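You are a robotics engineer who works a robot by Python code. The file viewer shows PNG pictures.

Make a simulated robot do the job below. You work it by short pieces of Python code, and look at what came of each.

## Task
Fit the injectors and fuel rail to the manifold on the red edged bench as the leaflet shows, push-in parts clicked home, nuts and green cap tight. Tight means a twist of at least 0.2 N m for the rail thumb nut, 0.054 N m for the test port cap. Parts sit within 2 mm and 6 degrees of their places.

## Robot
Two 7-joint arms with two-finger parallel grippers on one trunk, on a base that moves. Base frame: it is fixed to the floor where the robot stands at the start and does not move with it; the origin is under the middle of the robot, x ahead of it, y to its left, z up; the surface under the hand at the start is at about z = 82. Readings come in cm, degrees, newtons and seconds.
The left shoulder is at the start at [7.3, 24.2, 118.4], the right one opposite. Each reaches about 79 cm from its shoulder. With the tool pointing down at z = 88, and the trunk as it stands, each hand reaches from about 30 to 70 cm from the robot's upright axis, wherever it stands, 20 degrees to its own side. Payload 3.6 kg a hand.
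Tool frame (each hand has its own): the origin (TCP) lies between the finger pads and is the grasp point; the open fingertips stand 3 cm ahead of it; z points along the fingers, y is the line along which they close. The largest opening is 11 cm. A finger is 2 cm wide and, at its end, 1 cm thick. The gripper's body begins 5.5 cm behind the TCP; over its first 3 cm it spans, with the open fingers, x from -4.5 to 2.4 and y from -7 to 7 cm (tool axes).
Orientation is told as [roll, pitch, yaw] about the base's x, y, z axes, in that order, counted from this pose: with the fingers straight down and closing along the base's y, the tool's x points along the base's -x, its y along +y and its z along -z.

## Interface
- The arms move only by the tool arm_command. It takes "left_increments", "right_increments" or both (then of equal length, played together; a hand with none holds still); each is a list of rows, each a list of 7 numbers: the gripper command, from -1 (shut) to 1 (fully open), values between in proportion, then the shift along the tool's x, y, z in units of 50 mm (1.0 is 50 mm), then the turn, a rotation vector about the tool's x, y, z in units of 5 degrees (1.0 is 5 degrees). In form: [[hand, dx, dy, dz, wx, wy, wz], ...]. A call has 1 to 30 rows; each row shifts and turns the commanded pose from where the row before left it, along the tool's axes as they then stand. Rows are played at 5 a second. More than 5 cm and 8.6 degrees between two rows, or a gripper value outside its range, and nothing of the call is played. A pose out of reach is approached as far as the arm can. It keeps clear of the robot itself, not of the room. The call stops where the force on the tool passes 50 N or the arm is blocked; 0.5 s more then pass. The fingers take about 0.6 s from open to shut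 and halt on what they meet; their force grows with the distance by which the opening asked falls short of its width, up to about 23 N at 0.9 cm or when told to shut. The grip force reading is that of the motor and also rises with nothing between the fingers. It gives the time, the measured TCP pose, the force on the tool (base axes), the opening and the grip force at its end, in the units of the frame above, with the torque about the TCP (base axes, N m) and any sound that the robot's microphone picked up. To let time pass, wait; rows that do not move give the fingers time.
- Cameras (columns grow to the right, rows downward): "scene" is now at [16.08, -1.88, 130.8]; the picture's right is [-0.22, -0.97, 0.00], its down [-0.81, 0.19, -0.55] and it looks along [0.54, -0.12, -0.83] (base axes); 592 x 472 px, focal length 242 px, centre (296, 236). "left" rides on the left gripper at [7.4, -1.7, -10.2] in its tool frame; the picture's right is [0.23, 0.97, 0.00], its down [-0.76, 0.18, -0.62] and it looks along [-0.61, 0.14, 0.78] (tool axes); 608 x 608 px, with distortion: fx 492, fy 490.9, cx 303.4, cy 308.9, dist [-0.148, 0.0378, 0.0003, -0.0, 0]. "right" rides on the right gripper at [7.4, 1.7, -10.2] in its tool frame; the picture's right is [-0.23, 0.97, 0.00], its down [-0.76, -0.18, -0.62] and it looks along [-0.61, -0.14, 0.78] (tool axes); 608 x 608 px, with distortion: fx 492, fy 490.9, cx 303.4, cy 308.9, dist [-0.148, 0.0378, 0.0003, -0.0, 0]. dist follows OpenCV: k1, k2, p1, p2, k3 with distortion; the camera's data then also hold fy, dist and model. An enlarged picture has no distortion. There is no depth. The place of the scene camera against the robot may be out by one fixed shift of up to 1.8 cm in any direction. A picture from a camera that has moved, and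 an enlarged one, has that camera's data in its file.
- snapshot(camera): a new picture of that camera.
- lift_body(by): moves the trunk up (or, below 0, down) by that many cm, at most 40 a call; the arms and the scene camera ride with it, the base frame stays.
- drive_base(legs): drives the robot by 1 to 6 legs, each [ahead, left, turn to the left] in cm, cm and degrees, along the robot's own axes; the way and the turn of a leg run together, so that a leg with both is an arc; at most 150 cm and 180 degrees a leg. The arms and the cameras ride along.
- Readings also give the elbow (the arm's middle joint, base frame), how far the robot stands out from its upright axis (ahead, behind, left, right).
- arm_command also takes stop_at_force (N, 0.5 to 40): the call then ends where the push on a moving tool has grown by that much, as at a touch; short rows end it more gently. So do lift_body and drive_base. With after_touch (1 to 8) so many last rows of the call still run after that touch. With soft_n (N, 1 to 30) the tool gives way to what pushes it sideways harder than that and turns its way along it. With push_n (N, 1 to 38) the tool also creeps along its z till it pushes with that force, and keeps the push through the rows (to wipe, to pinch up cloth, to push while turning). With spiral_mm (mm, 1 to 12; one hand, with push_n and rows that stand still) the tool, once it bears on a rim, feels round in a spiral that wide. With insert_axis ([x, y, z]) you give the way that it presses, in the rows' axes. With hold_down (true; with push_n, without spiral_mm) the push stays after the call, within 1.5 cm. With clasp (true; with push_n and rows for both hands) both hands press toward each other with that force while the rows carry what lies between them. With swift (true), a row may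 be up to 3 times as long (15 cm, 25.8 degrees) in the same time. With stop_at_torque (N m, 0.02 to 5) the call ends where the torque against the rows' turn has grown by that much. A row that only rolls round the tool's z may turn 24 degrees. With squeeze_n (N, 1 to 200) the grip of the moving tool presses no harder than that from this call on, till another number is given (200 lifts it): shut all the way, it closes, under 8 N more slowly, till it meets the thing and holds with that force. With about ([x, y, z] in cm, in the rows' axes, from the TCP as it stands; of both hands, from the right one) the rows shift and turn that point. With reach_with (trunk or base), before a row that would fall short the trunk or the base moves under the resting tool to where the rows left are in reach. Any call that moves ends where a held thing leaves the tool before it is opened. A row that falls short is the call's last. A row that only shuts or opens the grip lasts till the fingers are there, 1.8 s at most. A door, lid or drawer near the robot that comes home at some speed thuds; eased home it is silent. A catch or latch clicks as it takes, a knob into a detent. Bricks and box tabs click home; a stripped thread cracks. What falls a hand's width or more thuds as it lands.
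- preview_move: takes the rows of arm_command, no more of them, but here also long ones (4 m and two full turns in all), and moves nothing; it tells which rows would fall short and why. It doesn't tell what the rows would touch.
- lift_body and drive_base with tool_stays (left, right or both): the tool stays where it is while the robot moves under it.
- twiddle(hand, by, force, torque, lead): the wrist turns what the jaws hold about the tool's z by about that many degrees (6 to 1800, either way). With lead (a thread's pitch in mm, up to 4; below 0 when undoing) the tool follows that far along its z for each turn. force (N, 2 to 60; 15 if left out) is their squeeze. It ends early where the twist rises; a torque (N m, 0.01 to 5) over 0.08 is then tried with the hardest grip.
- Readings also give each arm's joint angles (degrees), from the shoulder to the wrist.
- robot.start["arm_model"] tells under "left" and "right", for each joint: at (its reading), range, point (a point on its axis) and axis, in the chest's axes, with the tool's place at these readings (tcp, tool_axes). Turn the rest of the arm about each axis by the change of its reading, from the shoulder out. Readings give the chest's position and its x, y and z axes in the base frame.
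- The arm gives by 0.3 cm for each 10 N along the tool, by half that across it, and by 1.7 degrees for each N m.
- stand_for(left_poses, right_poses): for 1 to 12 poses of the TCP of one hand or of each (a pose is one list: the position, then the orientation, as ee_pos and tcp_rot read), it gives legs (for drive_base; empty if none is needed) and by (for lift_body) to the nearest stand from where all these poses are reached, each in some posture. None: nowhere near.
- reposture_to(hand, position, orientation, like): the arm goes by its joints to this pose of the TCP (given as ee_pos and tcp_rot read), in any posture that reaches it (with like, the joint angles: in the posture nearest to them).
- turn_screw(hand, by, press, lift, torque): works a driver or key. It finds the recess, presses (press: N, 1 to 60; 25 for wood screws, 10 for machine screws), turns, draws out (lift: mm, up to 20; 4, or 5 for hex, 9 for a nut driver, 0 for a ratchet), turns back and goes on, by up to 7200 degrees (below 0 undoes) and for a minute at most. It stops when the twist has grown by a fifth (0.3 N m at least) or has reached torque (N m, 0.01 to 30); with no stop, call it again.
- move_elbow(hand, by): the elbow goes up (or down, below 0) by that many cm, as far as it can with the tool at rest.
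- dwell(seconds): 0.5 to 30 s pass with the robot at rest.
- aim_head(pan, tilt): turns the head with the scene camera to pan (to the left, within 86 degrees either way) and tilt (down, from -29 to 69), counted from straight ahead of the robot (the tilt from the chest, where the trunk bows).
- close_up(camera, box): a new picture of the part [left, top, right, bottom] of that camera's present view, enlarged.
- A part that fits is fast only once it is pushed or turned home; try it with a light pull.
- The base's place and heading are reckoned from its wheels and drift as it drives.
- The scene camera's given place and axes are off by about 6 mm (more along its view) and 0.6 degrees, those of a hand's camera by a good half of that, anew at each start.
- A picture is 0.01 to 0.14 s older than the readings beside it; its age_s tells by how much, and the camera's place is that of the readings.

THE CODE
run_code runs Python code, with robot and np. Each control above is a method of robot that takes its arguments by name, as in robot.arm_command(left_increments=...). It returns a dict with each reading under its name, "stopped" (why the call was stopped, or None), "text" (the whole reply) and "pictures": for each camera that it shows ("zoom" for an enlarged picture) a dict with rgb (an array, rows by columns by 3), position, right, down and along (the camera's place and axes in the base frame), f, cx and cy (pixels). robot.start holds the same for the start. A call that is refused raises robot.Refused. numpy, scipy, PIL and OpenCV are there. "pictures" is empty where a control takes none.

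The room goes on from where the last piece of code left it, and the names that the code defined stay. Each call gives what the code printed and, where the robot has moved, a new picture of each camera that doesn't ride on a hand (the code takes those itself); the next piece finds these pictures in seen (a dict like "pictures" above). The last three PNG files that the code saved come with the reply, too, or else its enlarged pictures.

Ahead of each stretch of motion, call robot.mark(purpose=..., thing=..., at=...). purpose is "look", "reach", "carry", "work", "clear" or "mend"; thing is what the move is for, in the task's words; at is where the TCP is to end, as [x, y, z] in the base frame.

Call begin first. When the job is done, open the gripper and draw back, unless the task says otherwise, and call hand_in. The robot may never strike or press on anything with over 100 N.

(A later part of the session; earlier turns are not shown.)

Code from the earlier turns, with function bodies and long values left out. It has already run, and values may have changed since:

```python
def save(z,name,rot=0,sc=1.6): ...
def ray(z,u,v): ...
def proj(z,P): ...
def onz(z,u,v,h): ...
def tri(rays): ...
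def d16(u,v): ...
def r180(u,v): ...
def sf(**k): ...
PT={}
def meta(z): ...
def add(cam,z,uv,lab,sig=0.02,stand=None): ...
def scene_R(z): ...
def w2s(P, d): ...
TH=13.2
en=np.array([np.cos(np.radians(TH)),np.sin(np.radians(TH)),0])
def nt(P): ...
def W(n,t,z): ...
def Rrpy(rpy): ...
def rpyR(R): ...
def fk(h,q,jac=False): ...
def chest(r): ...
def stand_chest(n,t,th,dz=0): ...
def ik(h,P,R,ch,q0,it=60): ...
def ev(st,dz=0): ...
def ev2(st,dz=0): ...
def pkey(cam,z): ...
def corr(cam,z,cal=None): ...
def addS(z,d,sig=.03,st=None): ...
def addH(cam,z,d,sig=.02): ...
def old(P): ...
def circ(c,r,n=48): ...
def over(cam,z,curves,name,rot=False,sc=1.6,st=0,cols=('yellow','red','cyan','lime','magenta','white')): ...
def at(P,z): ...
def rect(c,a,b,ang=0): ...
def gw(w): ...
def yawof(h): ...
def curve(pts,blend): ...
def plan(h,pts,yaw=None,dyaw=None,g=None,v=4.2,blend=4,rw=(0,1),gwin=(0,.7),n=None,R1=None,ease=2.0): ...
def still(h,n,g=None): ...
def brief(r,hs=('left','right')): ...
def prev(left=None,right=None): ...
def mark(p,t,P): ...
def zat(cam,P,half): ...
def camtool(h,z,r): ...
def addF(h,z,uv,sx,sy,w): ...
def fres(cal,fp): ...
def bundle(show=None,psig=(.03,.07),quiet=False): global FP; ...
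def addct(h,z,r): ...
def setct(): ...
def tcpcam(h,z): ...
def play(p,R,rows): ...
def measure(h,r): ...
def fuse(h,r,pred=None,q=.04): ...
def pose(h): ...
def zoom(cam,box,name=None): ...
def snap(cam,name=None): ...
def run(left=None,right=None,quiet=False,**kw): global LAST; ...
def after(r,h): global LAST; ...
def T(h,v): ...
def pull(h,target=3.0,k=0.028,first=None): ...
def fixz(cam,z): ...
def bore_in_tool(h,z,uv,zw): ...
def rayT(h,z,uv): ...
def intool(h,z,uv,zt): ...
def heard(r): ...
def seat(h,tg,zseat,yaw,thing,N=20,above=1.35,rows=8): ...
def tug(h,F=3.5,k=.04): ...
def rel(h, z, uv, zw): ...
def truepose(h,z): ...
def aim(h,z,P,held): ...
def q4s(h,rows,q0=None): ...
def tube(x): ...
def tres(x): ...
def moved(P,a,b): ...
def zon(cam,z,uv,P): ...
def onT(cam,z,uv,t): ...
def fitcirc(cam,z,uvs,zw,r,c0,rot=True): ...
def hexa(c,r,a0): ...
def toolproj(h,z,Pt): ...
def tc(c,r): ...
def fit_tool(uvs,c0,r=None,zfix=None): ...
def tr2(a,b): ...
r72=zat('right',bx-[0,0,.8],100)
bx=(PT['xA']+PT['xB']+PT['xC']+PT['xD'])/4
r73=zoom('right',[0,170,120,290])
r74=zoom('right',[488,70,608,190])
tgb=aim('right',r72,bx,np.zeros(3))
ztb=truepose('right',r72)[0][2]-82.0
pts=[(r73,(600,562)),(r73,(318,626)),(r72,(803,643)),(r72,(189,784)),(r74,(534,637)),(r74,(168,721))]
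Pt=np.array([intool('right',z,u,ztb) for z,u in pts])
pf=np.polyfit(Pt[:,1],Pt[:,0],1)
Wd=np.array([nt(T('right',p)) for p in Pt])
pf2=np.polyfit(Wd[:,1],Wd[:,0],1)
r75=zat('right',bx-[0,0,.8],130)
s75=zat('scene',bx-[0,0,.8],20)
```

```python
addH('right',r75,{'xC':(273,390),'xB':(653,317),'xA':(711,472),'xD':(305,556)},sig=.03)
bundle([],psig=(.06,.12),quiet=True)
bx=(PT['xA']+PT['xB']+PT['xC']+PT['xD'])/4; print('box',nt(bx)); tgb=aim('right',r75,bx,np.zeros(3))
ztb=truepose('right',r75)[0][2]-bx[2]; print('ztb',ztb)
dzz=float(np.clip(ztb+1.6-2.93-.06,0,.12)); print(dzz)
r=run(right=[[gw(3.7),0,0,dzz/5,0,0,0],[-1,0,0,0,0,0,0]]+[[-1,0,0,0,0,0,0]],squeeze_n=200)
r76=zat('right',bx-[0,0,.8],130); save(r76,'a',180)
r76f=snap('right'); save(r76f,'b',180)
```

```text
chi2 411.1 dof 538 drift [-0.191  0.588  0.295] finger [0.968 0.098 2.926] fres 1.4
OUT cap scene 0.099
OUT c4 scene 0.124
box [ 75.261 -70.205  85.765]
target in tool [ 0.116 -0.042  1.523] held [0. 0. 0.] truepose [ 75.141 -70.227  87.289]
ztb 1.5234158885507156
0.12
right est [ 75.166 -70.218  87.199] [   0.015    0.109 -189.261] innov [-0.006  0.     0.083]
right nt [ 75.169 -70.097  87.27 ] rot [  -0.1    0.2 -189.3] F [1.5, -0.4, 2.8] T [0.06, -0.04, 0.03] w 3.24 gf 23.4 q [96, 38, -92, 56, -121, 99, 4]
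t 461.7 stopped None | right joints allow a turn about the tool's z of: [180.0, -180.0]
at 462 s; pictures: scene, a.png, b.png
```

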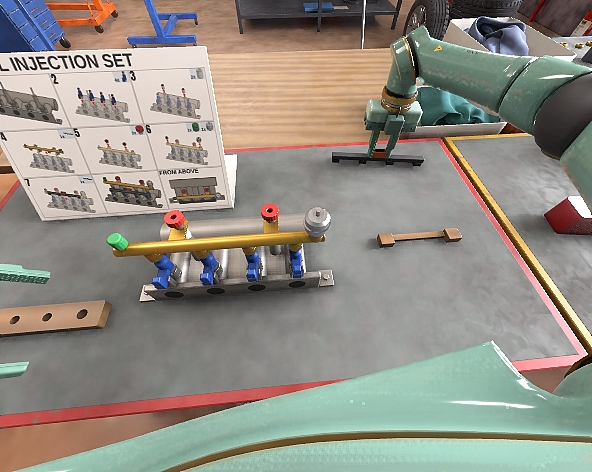

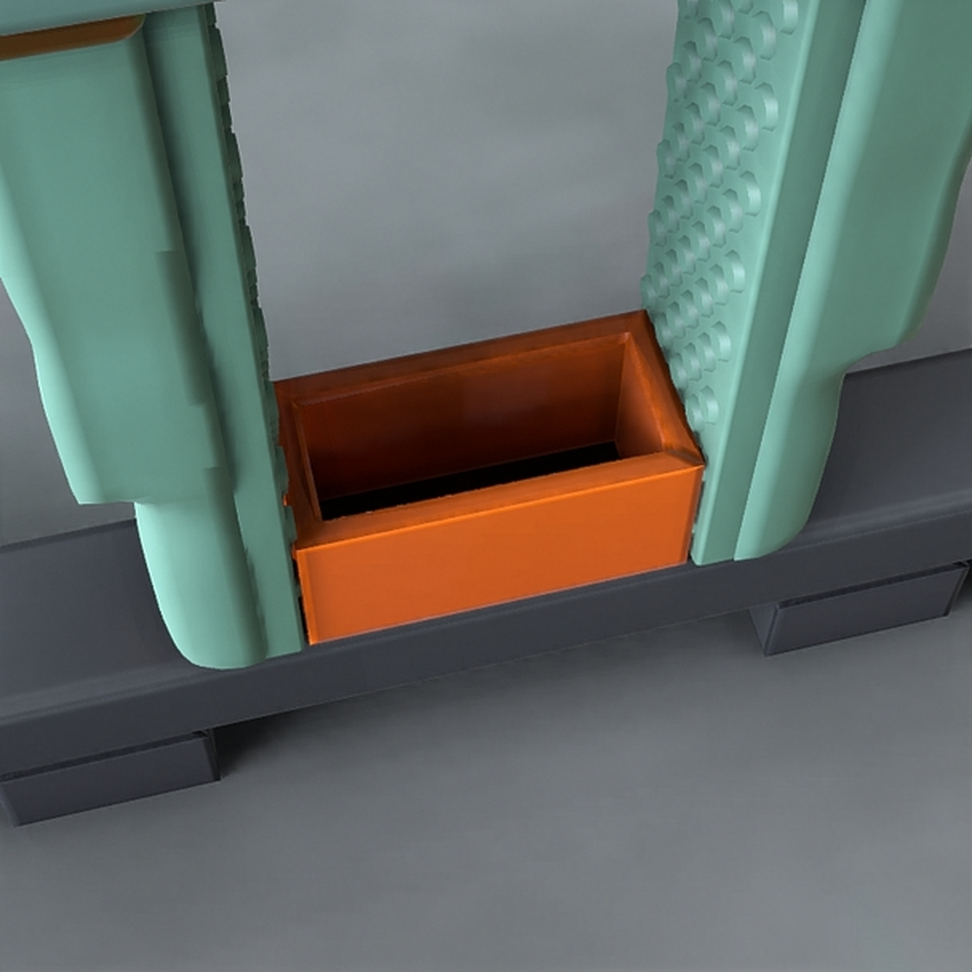

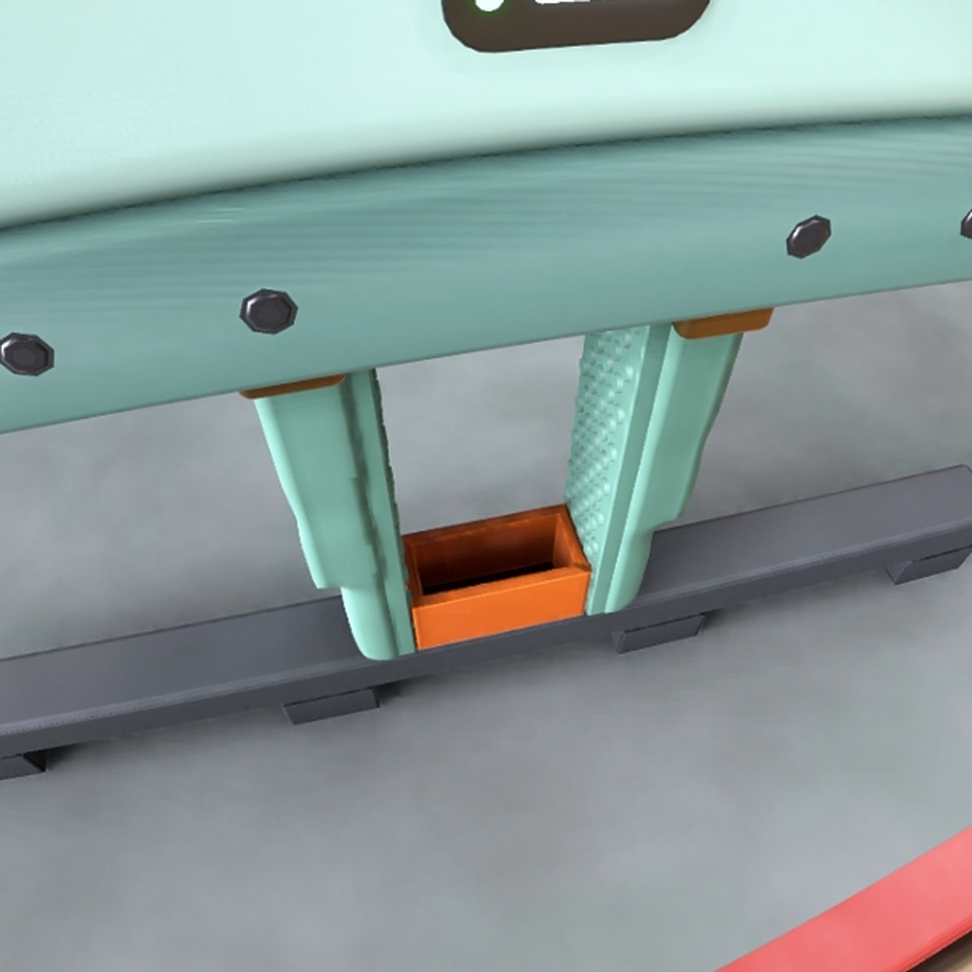

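```python
ZS=truepose('right',r76)[0][2]-82.0; print('strip bottom below TCP',ZS)
KC=(PT['k1']+PT['k2']+PT['k3']+PT['k4'])/4; Kn=np.array([nt(PT[k]) for k in ['k1','k2','k3','k4']]); pk=np.polyfit(Kn[:,1],Kn[:,0],1); ky=np.degrees(np.arctan(-pk[0])); print(nt(KC),ky)
p=pose('right')[0]
Ph=at(KC-en*.1,KC[2]+ZS+1.7)
way=[at(p,93),W(62,-58,106),W(49,-43,111),W(39.3,-34.7,110.5),W(40.3,-34.7,102),Ph]
rows=plan('right',way,yaw=TH+ky-180,v=3.8,blend=3.5,rw=(.1,.8),ease=2.5); prev(right=rows)
pp,RR=pose('right'); mn={}
for k in range(len(rows)):
    q,Rq=play(pp,RR,rows[:k+1]); S=np.array([q+Rq@[x,y,z] for x in(-.9,.9) for y in np.linspace(-11.9,11.9,40) for z in (3,ZS)])
    d=[]
    for c,rad,top in [(PT['cup3'],1.9,101.4),(W(44.6,-20,0),1.0,98.4)]:
        dr=np.maximum(np.linalg.norm(S[:,:2]-c[:2],axis=1)-rad,0); dz=np.maximum(S[:,2]-top,0); d.append(np.hypot(dr,dz).min().round(1))
    print(k,nt(q).round(1),d)
```

```text
strip bottom below TCP 5.199113005850705
[ 41.355 -34.714  91.348] -0.2512928303180525
22 rows: every row is in reach
0 [ 75.2 -70.2  87.8] [np.float64(31.2), np.float64(48.7)]
1 [ 75.2 -70.2  89.7] [np.float64(31.2), np.float64(48.7)]
2 [ 74.7 -69.7  92.6] [np.float64(30.6), np.float64(48.0)]
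3 [ 72.8 -68.   95.3] [np.float64(28.3), np.float64(45.4)]
4 [ 70.5 -65.9  97.6] [np.float64(25.4), np.float64(42.3)]
5 [ 68.3 -63.8  99.8] [np.float64(22.7), np.float64(39.1)]
6 [ 66.  -61.7 102. ] [np.float64(20.1), np.float64(36.0)]
7 [ 63.8 -59.6 104.3] [np.float64(17.5), np.float64(32.9)]
8 [ 61.4 -57.3 106.1] [np.float64(14.8), np.float64(29.6)]
9 [ 59.  -54.5 107.2] [np.float64(12.1), np.float64(26.1)]
10 [ 56.6 -51.8 108.1] [np.float64(9.6), np.float64(22.6)]
11 [ 54.2 -49.  109. ] [np.float64(7.2), np.float64(19.2)]
12 [ 51.8 -46.2 109.9] [np.float64(5.4), np.float64(16.1)]
13 [ 49.3 -43.4 110.7] [np.float64(4.4), np.float64(13.3)]
14 [ 46.5 -40.8 110.9] [np.float64(4.3), np.float64(10.8)]
15 [ 43.6 -38.4 110.7] [np.float64(4.1), np.float64(9.0)]
16 [ 40.8 -35.9 110.3] [np.float64(3.9), np.float64(7.8)]
17 [ 39.7 -34.7 107.2] [np.float64(2.6), np.float64(5.3)]
18 [ 40.2 -34.7 103.4] [np.float64(2.1), np.float64(3.5)]
19 [ 40.7 -34.7 100.5] [np.float64(1.7), np.float64(3.1)]
20 [ 41.1 -34.7  98.8] [np.float64(1.3), np.float64(2.8)]
21 [ 41.3 -34.7  98.2] [np.float64(1.2), np.float64(2.7)]
at 462 s; pictures: scene
```

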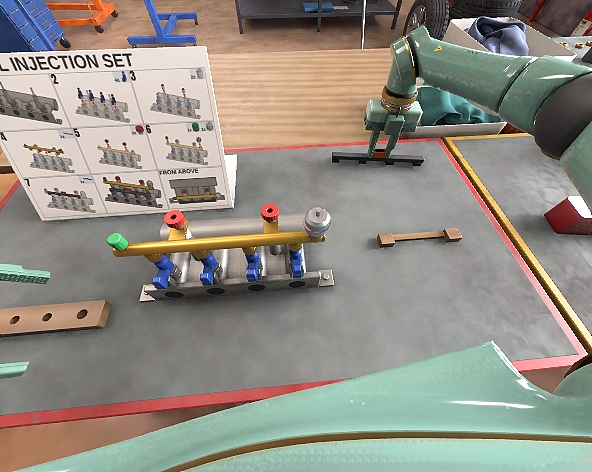

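```python
mark('carry','connector strip',at(KC,95.4))
way=[at(p,93),W(62,-58,106),W(49,-43,111),W(39.3,-34.7,110.5),W(40.2,-34.7,101.5)]
rows=plan('right',way,yaw=TH+ky-180,v=3.6,blend=3.5,rw=(.1,.8),ease=3)
r=run(right=rows)
r77=snap('right'); save(r77,'a',180)
l77=snap('left'); save(l77,'b',180)
s77=zat('scene',W(41,-34.7,95),115); save(s77,'c')
```

```text
right est [ 40.204 -34.794 101.445] [   0.01    -0.014 -180.235] innov [ 0.042 -0.151 -0.092]
right nt [ 40.32  -34.796 101.42 ] rot [   0.    -0.1 -180.2] F [0.5, 0.4, -0.9] T [0.01, -0.01, 0.0] w 3.24 gf 23.0 q [107, 4, -80, 113, -123, 121, 76]
t 466.4 stopped None | right joints allow a turn about the tool's z of: [120.0, -250.0]
at 466 s; pictures: scene, a.png, b.png, c.png
```

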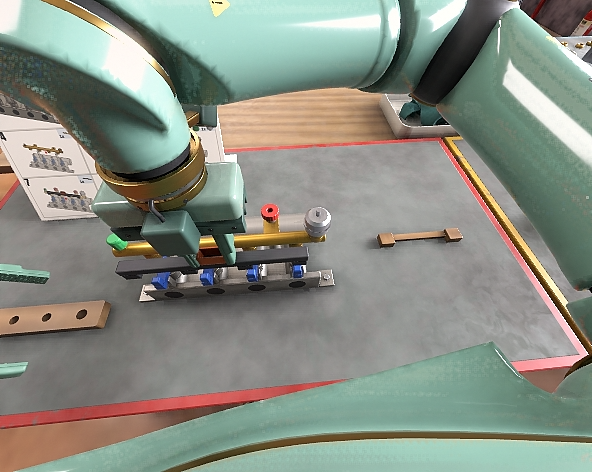

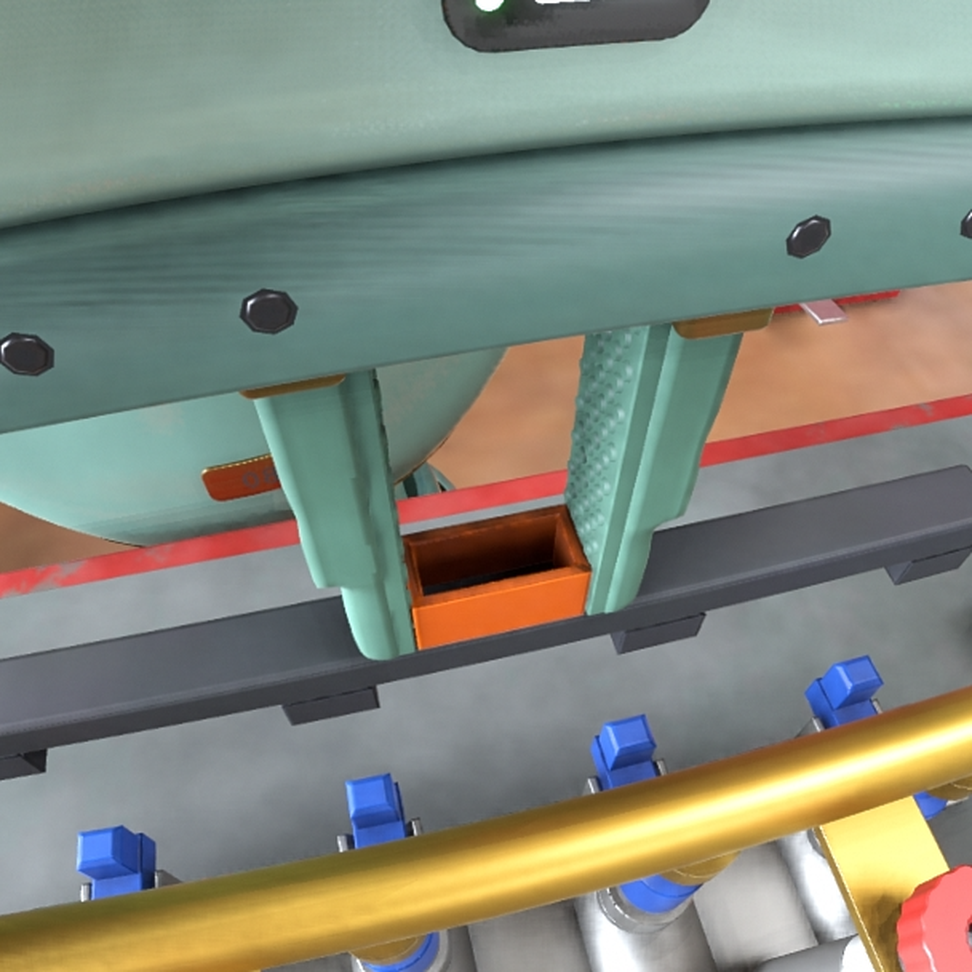

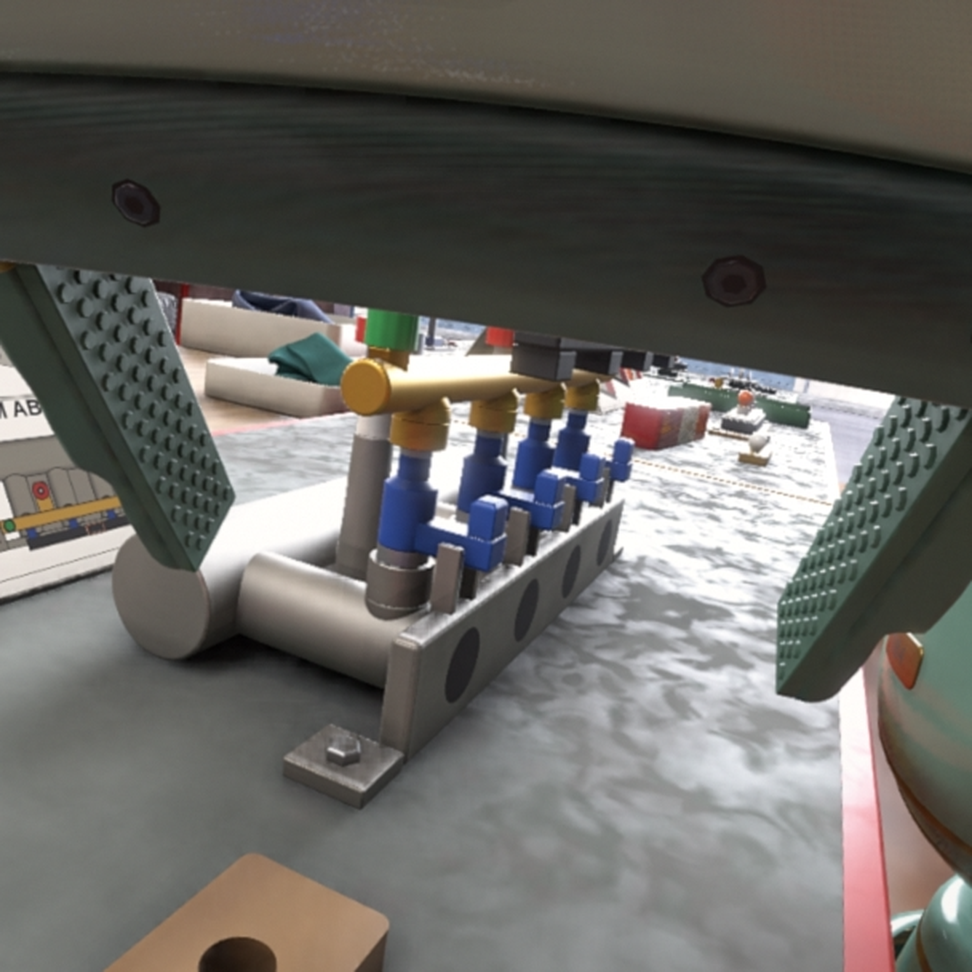

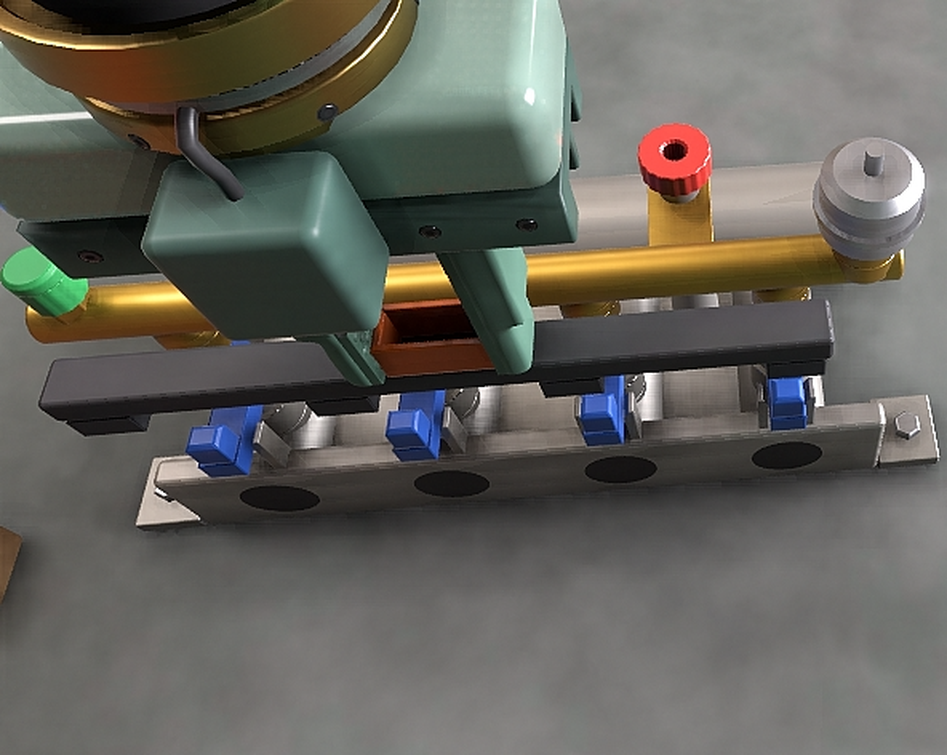

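```python
r78=zoom('right',[0,110,190,300]); save(r78,'a',180)
r79=zoom('right',[180,70,410,300]); save(r79,'b',180)
r80=zoom('right',[458,30,608,180]); save(r80,'c',180)
```

```text
at 466 s; pictures: a.png, b.png, c.png
```

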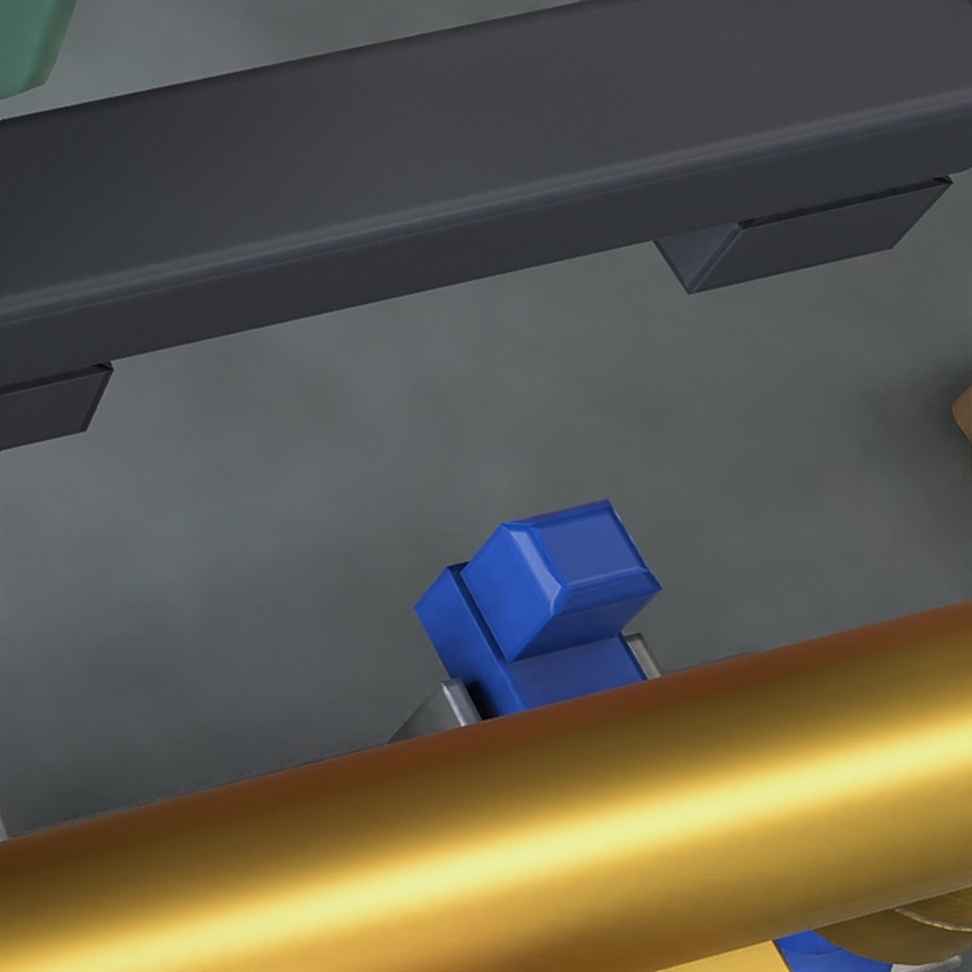

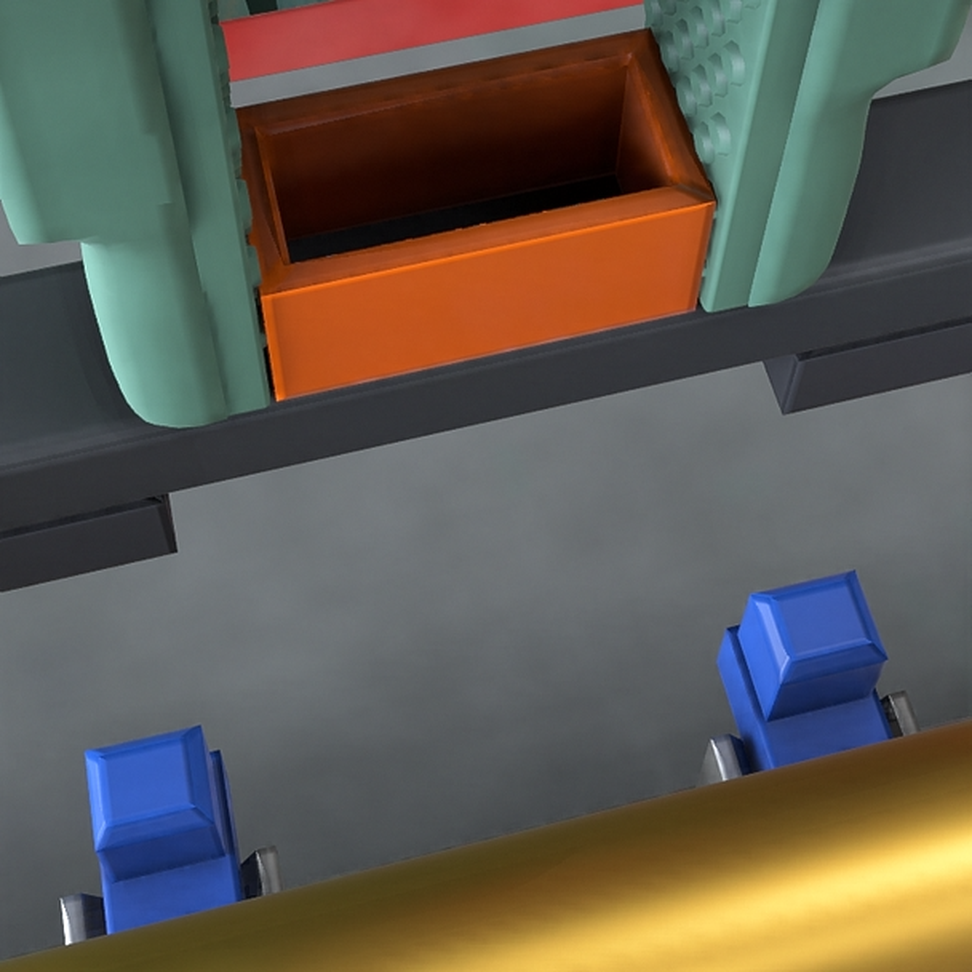

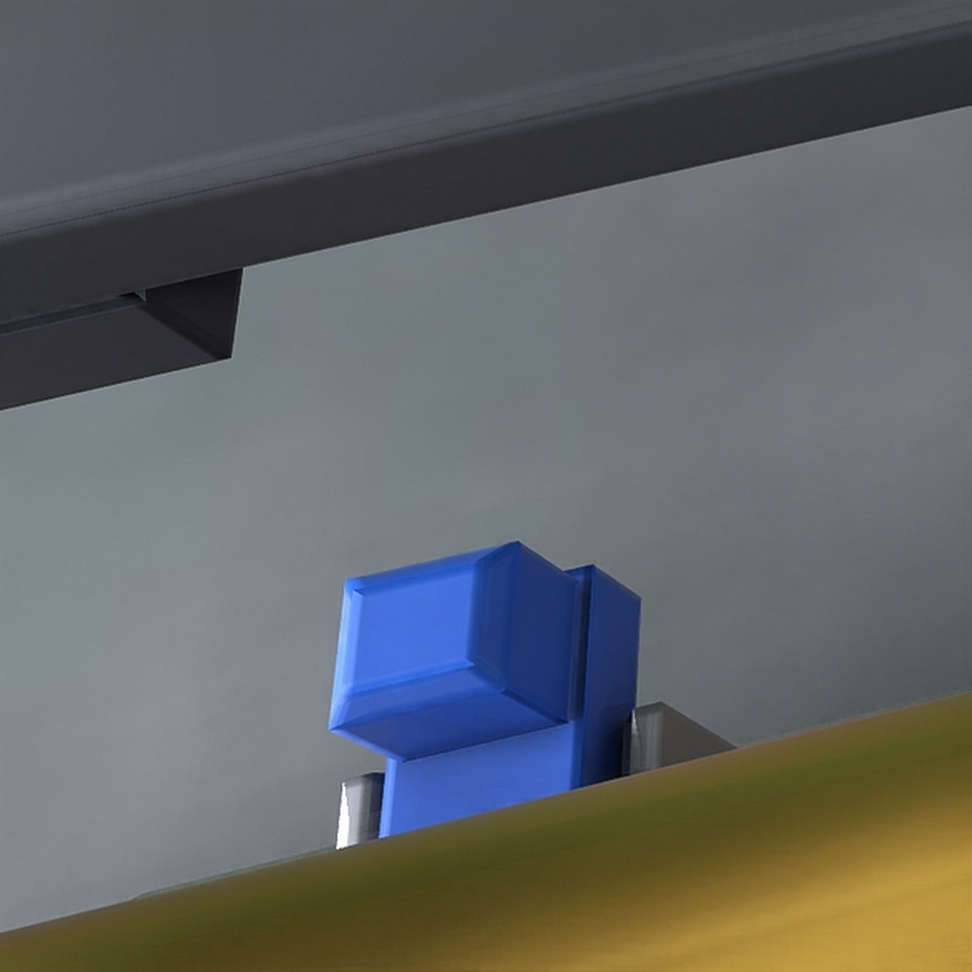

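```python
addH('right',r78,{'k1':(587,546)},sig=.025); addH('right',r79,{'k2':(819,619.5),'k3':(147,782)},sig=.02); addH('right',r80,{'k4':(412,626)},sig=.025)
bundle(['k1','k2','k3','k4'],psig=(.06,.12),quiet=True)
pts=[(r78,(891,247)),(r78,(690,293)),(r78,(84,431)),(r79,(785,414)),(r79,(177,551)),(r80,(230,358))]
ynom=np.array([-11.74,-9.86,-4.54,-2.66,2.66,9.86])
Pt=np.array([intool('right',z,u,ZS) for z,u in pts]); print(Pt)
pf=np.polyfit(Pt[:,1],Pt[:,0],1); print('sock slope',np.degrees(pf[0]),'centre x',pf[1]-.862,'y',(Pt[:,1]-ynom).mean(),'scale',np.polyfit(ynom,Pt[:,1],1))
p,R=truepose('right',r79); Kt=np.array([R.T@(PT[k]-p) for k in ['k1','k2','k3','k4']]); print(Kt, nt(p), rpyR(R)-[0,0,TH])
pk=np.polyfit(Kt[:,1],Kt[:,0],1); print('plug slope',np.degrees(pk[0]),Kt.mean(0))
l78=zoom('left',[165,255,335,425]); save(l78,'a',180)
```

```text
chi2 414.4 dof 546 drift [-0.187  0.588  0.296] finger [0.968 0.097 2.928] fres 1.5
k1 [ 41.405 -23.927  91.365] [0.02  0.02  0.073] n 8 maxres 0.075
k2 [ 41.37  -31.128  91.361] [0.017 0.017 0.074] n 11 maxres 0.041
k3 [ 41.344 -38.294  91.326] [0.018 0.018 0.076] n 9 maxres 0.043
k4 [ 41.311 -45.518  91.334] [0.017 0.019 0.075] n 14 maxres 0.039
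OUT cap scene 0.098
OUT c4 scene 0.124
[[  0.898 -11.765   5.199]
 [  0.909  -9.882   5.199]
 [  0.937  -4.534   5.199]
 [  0.944  -2.669   5.199]
 [  0.959   2.66    5.199]
 [  0.998   9.858   5.199]]
sock slope 0.2550788871007231 centre x 0.09084975012422647 y -0.008525950465907798 scale [ 1.001 -0.006]
[[  1.19  -10.844  10.025]
 [  1.188  -3.643  10.029]
 [  1.196   3.523  10.065]
 [  1.196  10.747  10.058]] [ 40.171 -34.765 101.391] [   0.004   -0.033 -180.262]
plug slope 0.018560693012874895 [ 1.192 -0.054 10.044]
at 466 s; pictures: a.png
```

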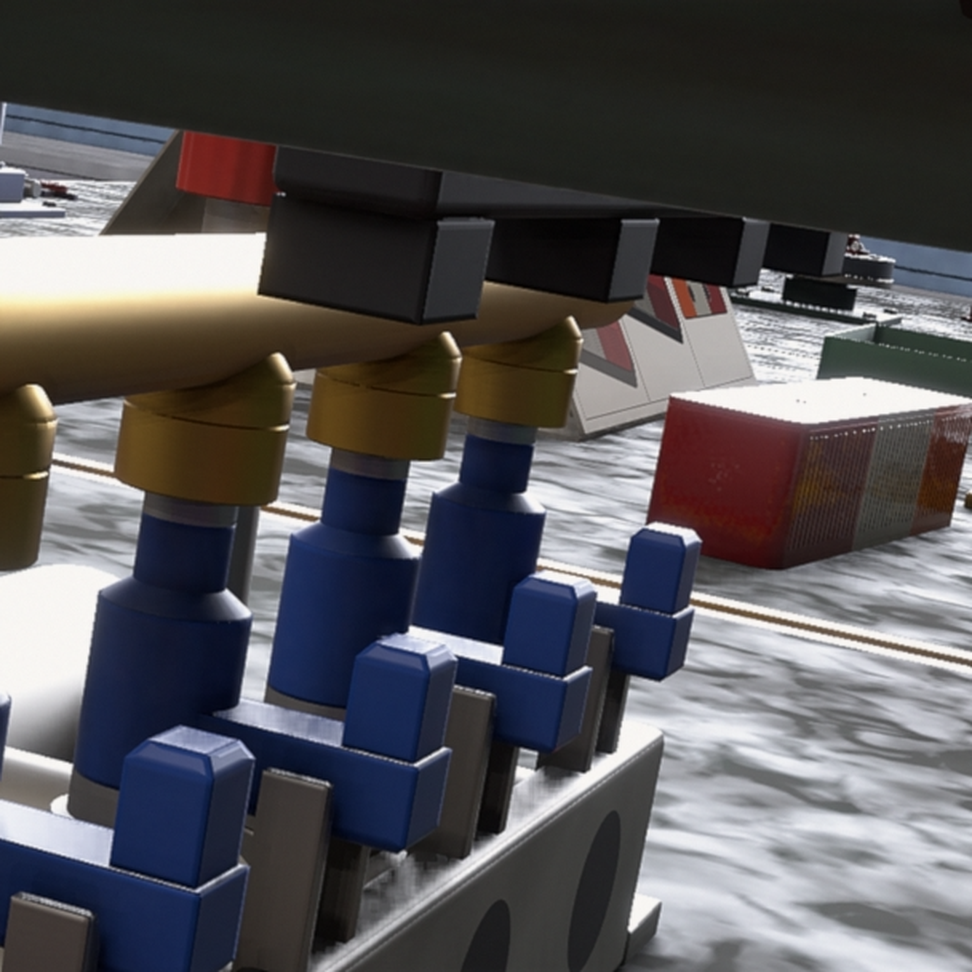

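```python
addH('left',l78,{'k1':(194,741),'k2':(407,643),'k3':(556,578),'k4':(667,528)},sig=.025)
bundle(['k1','k2','k3','k4'],psig=(.06,.12),quiet=True)
p,R=truepose('right',r79)
def sock_left(z,uvs,p,R):
    out=[]
    for uv,y in uvs:
        o,d=ray(corr('left',z),*r180(*uv)); o=R.T@(o-p); d=R.T@d; out.append(o+d*(y-o[1])/d[1])
    return np.array(out)
S=sock_left(l78,[((420,323),-11.75),((607,301),-4.55),((730,287),2.65),((822,277),9.85),((258,293),-11.75)],p,R); print(S)
Kt=np.array([R.T@(PT[k]-p) for k in ['k1','k2','k3','k4']]); print(Kt)
```

```text
chi2 426.5 dof 554 drift [-0.191  0.59   0.298] finger [0.968 0.098 2.893] fres 1.4
k1 [ 41.389 -23.933  91.413] [0.019 0.02  0.068] n 9 maxres 0.075
k2 [ 41.365 -31.13   91.41 ] [0.016 0.017 0.07 ] n 12 maxres 0.039
k3 [ 41.341 -38.295  91.377] [0.017 0.018 0.072] n 10 maxres 0.043
k4 [ 41.31  -45.517  91.384] [0.017 0.019 0.071] n 15 maxres 0.039
OUT cap scene 0.098
OUT c4 scene 0.125
[[ -0.843 -11.75    5.156]
 [ -0.813  -4.55    5.164]
 [ -0.755   2.65    5.187]
 [ -0.763   9.85    5.199]
 [  0.849 -11.75    5.157]]
[[  1.188 -10.841   9.978]
 [  1.195  -3.644   9.982]
 [  1.203   3.521  10.015]
 [  1.202  10.744  10.009]]
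at 466 s; pictures: none, as the robot has not moved
```

```python
tgs=T('right',[1.127,-.045,4.27]); ysd=yawof('right')-.21; print(nt(tgs))
r=run(right=plan('right',[tgs+[0,0,1.2]-en*.1,tgs],yaw=ysd,v=1.3,ease=1.5,blend=1,rw=(0,.7)))
l79=zoom('left',[175,240,345,410]); save(l79,'a',180)
s79=zat('scene',KC+[0,0,.7],85); save(s79,'b')
r81=snap('right'); save(r81,'c',180)
```

```text
[ 41.33  -34.755  97.175]
right est [ 41.309 -34.695  97.133] [   0.013   -0.006 -180.336] innov [-0.057  0.088 -0.069]
right nt [ 41.343 -34.595  97.16 ] rot [   0.    -0.1 -180.2] F [-0.3, 0.6, -0.8] T [0.02, 0.03, -0.01] w 3.24 gf 23.2 q [102, 5, -84, 113, -128, 118, 76]
t 467.7 stopped None | right joints allow a turn about the tool's z of: [120.0, -260.0]
at 468 s; pictures: scene, a.png, b.png, c.png
```

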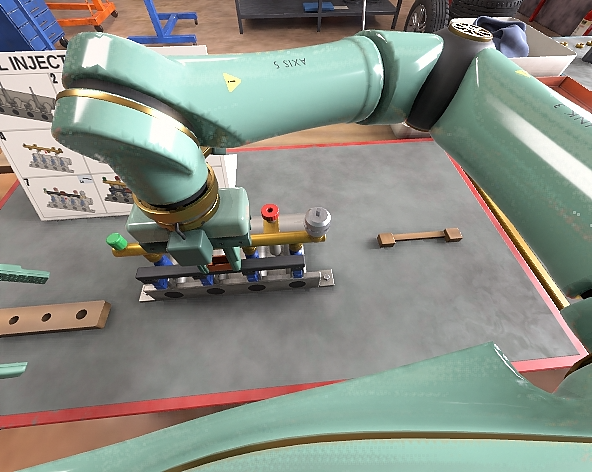

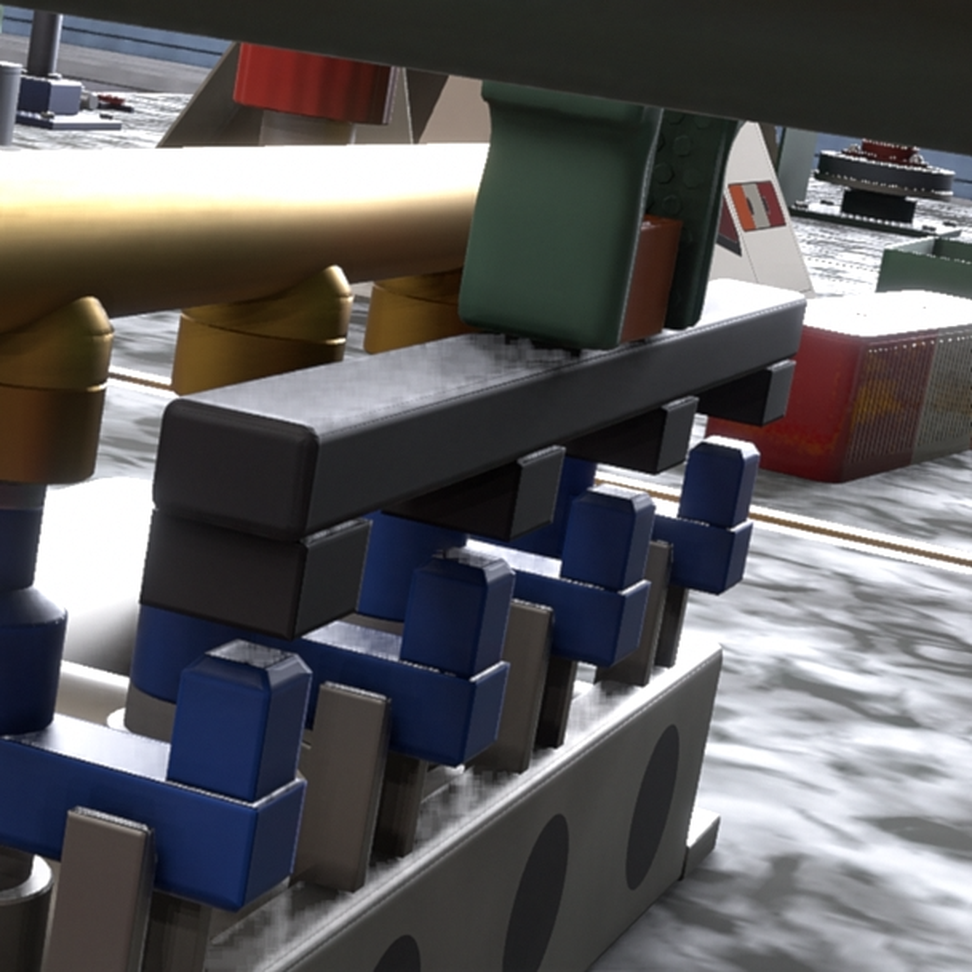

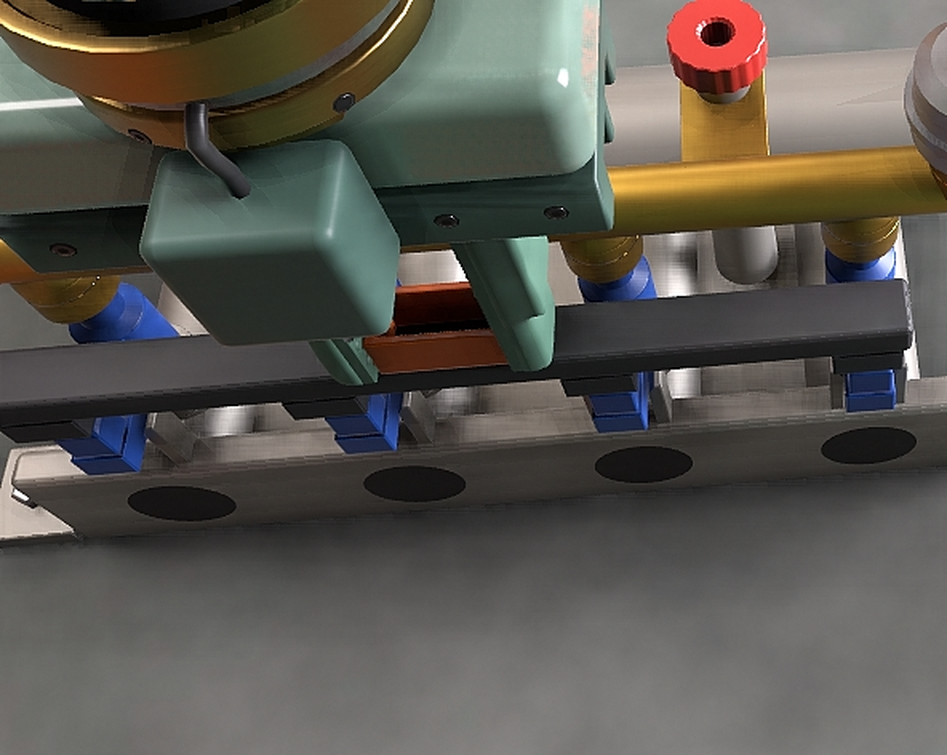

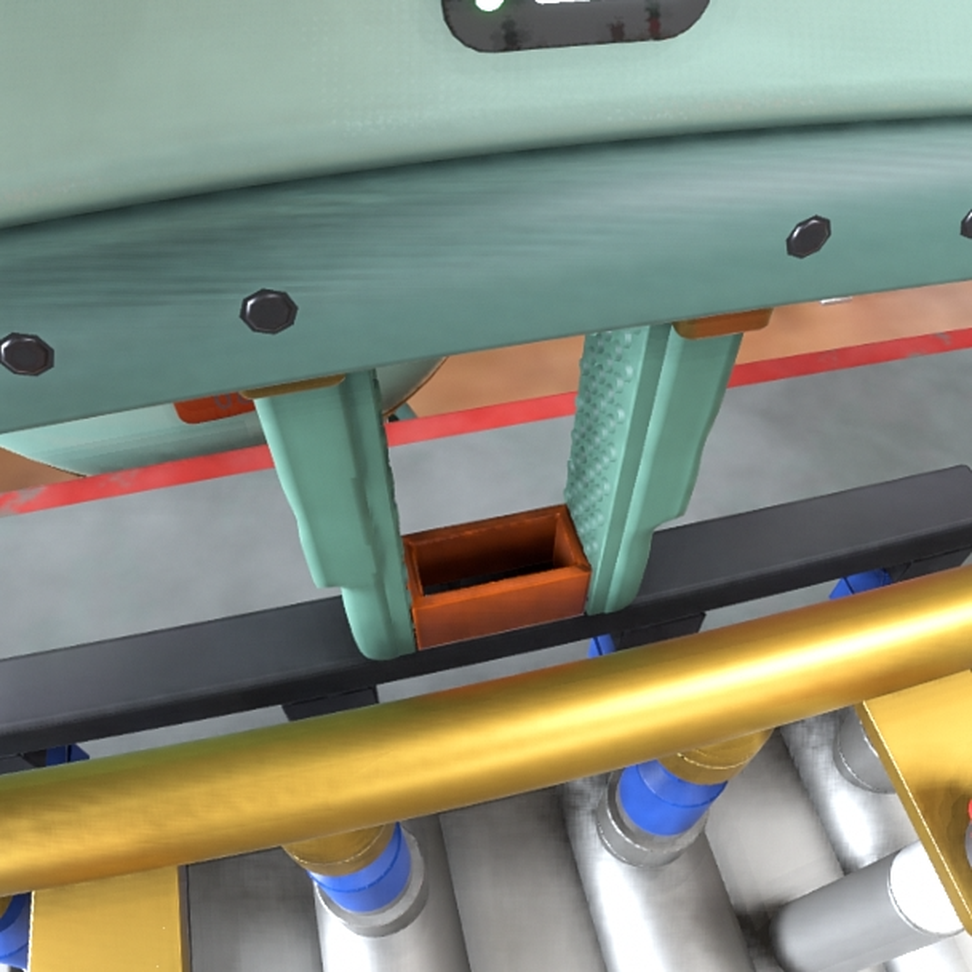

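```python
def t2(a,b,zl=l79,zs=s79):
    q=tri([ray(corr('left',zl),*r180(*a)),ray(corr('scene',zs),*d16(*b))]); return nt(q[0]),q[1][0]
so=[((294,638),(19,443)),((357,609),(87,437)),((509,540),(298,420)),((552,521),(364,413)),((657,474),(571,396)),((686,461),(637,390)),((763,427),(836,373)),((784,418),(899,369))]
pl=[((237,910),(88,475)),((291,871),(138,470)),((459,766),(349,453)),((496,737),(396,449)),((610,665),(602,432)),((639,648),(647,428)),((719,593),(849,412)),((744,580),(895,409))]
So=np.array([t2(*x)[0] for x in so]).reshape(4,2,3); Pl=np.array([t2(*x)[0] for x in pl]).reshape(4,2,3)
print([t2(*x)[1] for x in so],[t2(*x)[1] for x in pl])
Kn=np.array([nt(PT[k]) for k in ['k1','k2','k3','k4']])
print('sock centres',So.mean(1)+[.855,0,0]); print('arm fronts',Pl.mean(1)); print('plugs',Kn)
print('sock-plug',So.mean(1)+[.855,0,0]-Kn,'dt vs arm',So.mean(1)[:,1]-Pl.mean(1)[:,1])
```

```text
[0.04, 0.046, 0.025, 0.054, 0.043, 0.049, 0.058, 0.042] [0.034, 0.041, 0.036, 0.031, 0.02, 0.054, 0.0, 0.034]
sock centres [[ 41.412 -23.752  92.003]
 [ 41.418 -30.972  91.981]
 [ 41.429 -38.23   91.953]
 [ 41.423 -45.397  91.922]]
arm fronts [[ 40.809 -23.879  88.969]
 [ 40.794 -31.138  88.938]
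 [ 40.773 -38.341  88.909]
 [ 40.747 -45.559  88.873]]
plugs [[ 41.389 -23.933  91.413]
 [ 41.365 -31.13   91.41 ]
 [ 41.341 -38.295  91.377]
 [ 41.31  -45.517  91.384]]
sock-plug [[0.023 0.181 0.59 ]
 [0.053 0.157 0.572]
 [0.087 0.064 0.576]
 [0.114 0.12  0.538]] dt vs arm [0.127 0.165 0.111 0.161]
at 468 s; pictures: none, as the robot has not moved
```

```python
p=pose('right')[0]; tgs=p+W(-.06,-.12,0); ysd=yawof('right')-.2
mark('carry','connector strip',at(tgs,95.45))
r=run(right=plan('right',[at(tgs,p[2]-.45)],yaw=ysd,v=.5,ease=1,rw=(0,.7)))
mark('work','connector strip',at(tgs,95.45))
r=run(right=still('right',10),push_n=26)
l80=zoom('left',[175,240,345,410]); save(l80,'a',180)
s80=zat('scene',KC+[0,0,0],90); save(s80,'b')
```

```text
right est [ 41.245 -34.81   96.7  ] [   0.025   -0.005 -180.358] innov [-0.008  0.007  0.027]
right nt [ 41.233 -34.754  96.78 ] rot [   0.    -0.1 -180.2] F [-0.5, 0.1, -1.2] T [0.03, 0.0, -0.02] w 3.24 gf 22.6 q [101, 5, -84, 113, -128, 118, 76]
t 468.6 stopped None | right joints allow a turn about the tool's z of: [120.0, -260.0]
right est [ 41.253 -34.744  95.698] [  -0.015   -0.009 -180.277] innov None
right nt [ 41.263 -34.761  95.75 ] rot [   0.    -0.1 -180.2] F [2.6, -2.3, 24.4] T [-0.21, 0.04, 0.03] w 3.24 gf 23.1 q [100, 5, -85, 113, -129, 117, 77]
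t 470.7 stopped None | right joints allow a turn about the tool's z of: [120.0, -260.0] / heard: snap
at 471 s; pictures: scene, a.png, b.png
```

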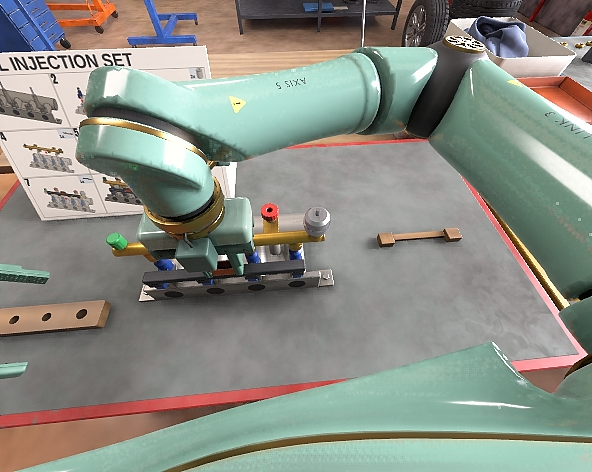

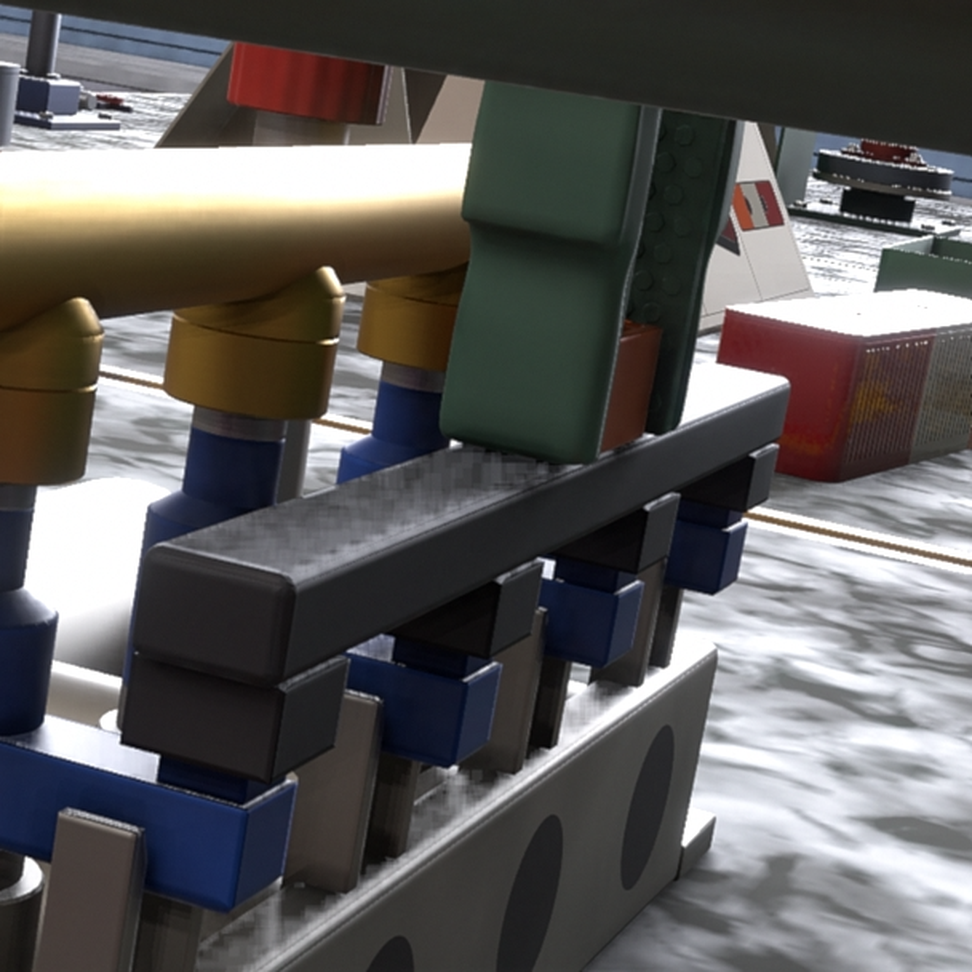

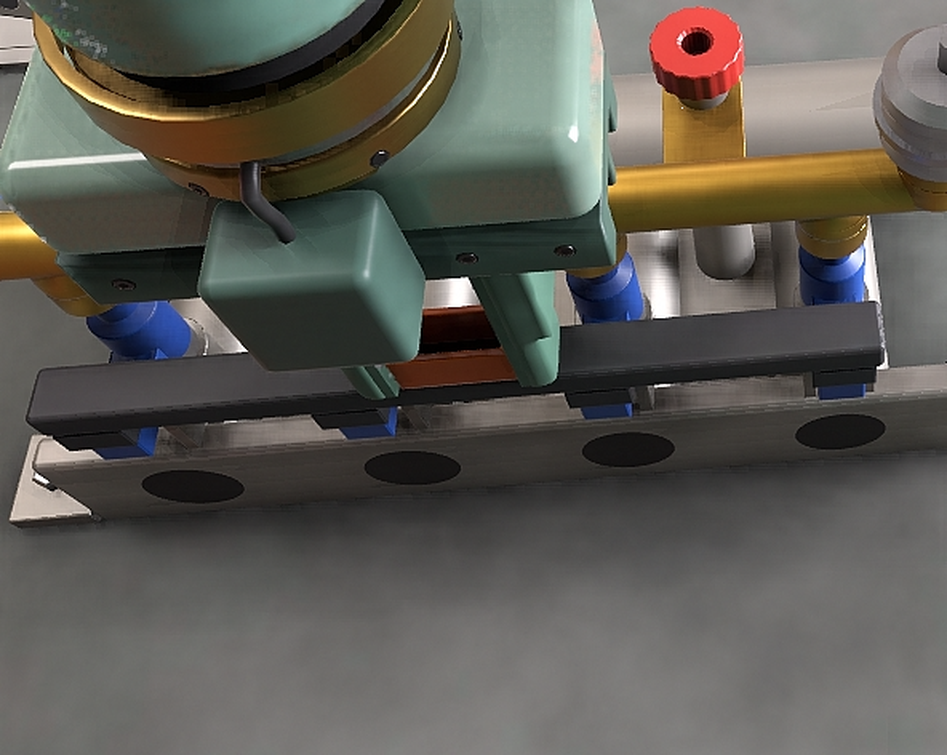

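```python
def zrel(zl,uvs,ts):
    out=[]
    for uv,tt in zip(uvs,ts):
        o,d=ray(corr('left',zl),*r180(*uv)); o_=nt(o); d_=nt(o+d)-o_; out.append(o_+d_*(tt-o_[1])/d_[1])
    return np.array(out)
a0=zrel(l79,[(237,910),(459,766),(610,665),(719,593)],Kn[:,1]+.65); a1=zrel(l80,[(231,912),(454,768),(606,667),(716,594)],Kn[:,1]+.65)
b1=zrel(l80,[(271,781),(488,659),(637,574),(745,514)],Kn[:,1]+.93)
top=zrel(l79,[(249,654),(462,558),(612,493),(723,441)],Kn[:,1]); atop=zrel(l79,[(255,806),(473,682),(621,594),(728,531)],Kn[:,1]+.65)
print('arm shift',a1-a0); print('socket bottom',b1-(a1-a0)); print('plug top',top); print('arm top',atop)
print('socket height',zrel(l80,[(283,686)],[Kn[0,1]+.93])[0,2]-b1[0,2])
mark('work','connector strip',pose('right')[0])
r=tug('right',4.0,k=.037); print(r['right_mean force'])
l81=zoom('left',[175,240,345,410]); save(l81,'a',180)
```

```text
arm shift [[ 0.062  0.    -0.04 ]
 [ 0.061  0.    -0.043]
 [ 0.055  0.    -0.045]
 [ 0.049  0.    -0.029]]
socket bottom [[ 40.514 -23.003  90.465]
 [ 40.515 -30.2    90.437]
 [ 40.503 -37.365  90.443]
 [ 40.504 -44.587  90.388]]
plug top [[ 41.376 -23.933  91.413]
 [ 41.409 -31.13   91.38 ]
 [ 41.381 -38.295  91.346]
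 [ 41.359 -45.517  91.384]]
arm top [[ 40.809 -23.283  90.029]
 [ 40.797 -30.48   89.985]
 [ 40.808 -37.645  89.986]
 [ 40.843 -44.867  89.953]]
socket height 1.0037085218499442
right est [ 41.269 -34.74   95.72 ] [  -0.025   -0.01  -180.296] innov [ 0.014  0.007 -1.029]
right nt [ 41.263 -34.761  95.75 ] rot [   0.    -0.1 -180.2] F [1.1, -0.6, -1.8] T [-0.01, -0.01, 0.02] w 3.24 gf 23.1 q [100, 5, -85, 113, -129, 117, 77]
t 471.6 stopped None | right joints allow a turn about the tool's z of: [120.0, -260.0]
[2.14, -0.81, -1.63]
at 472 s; pictures: scene, a.png
```

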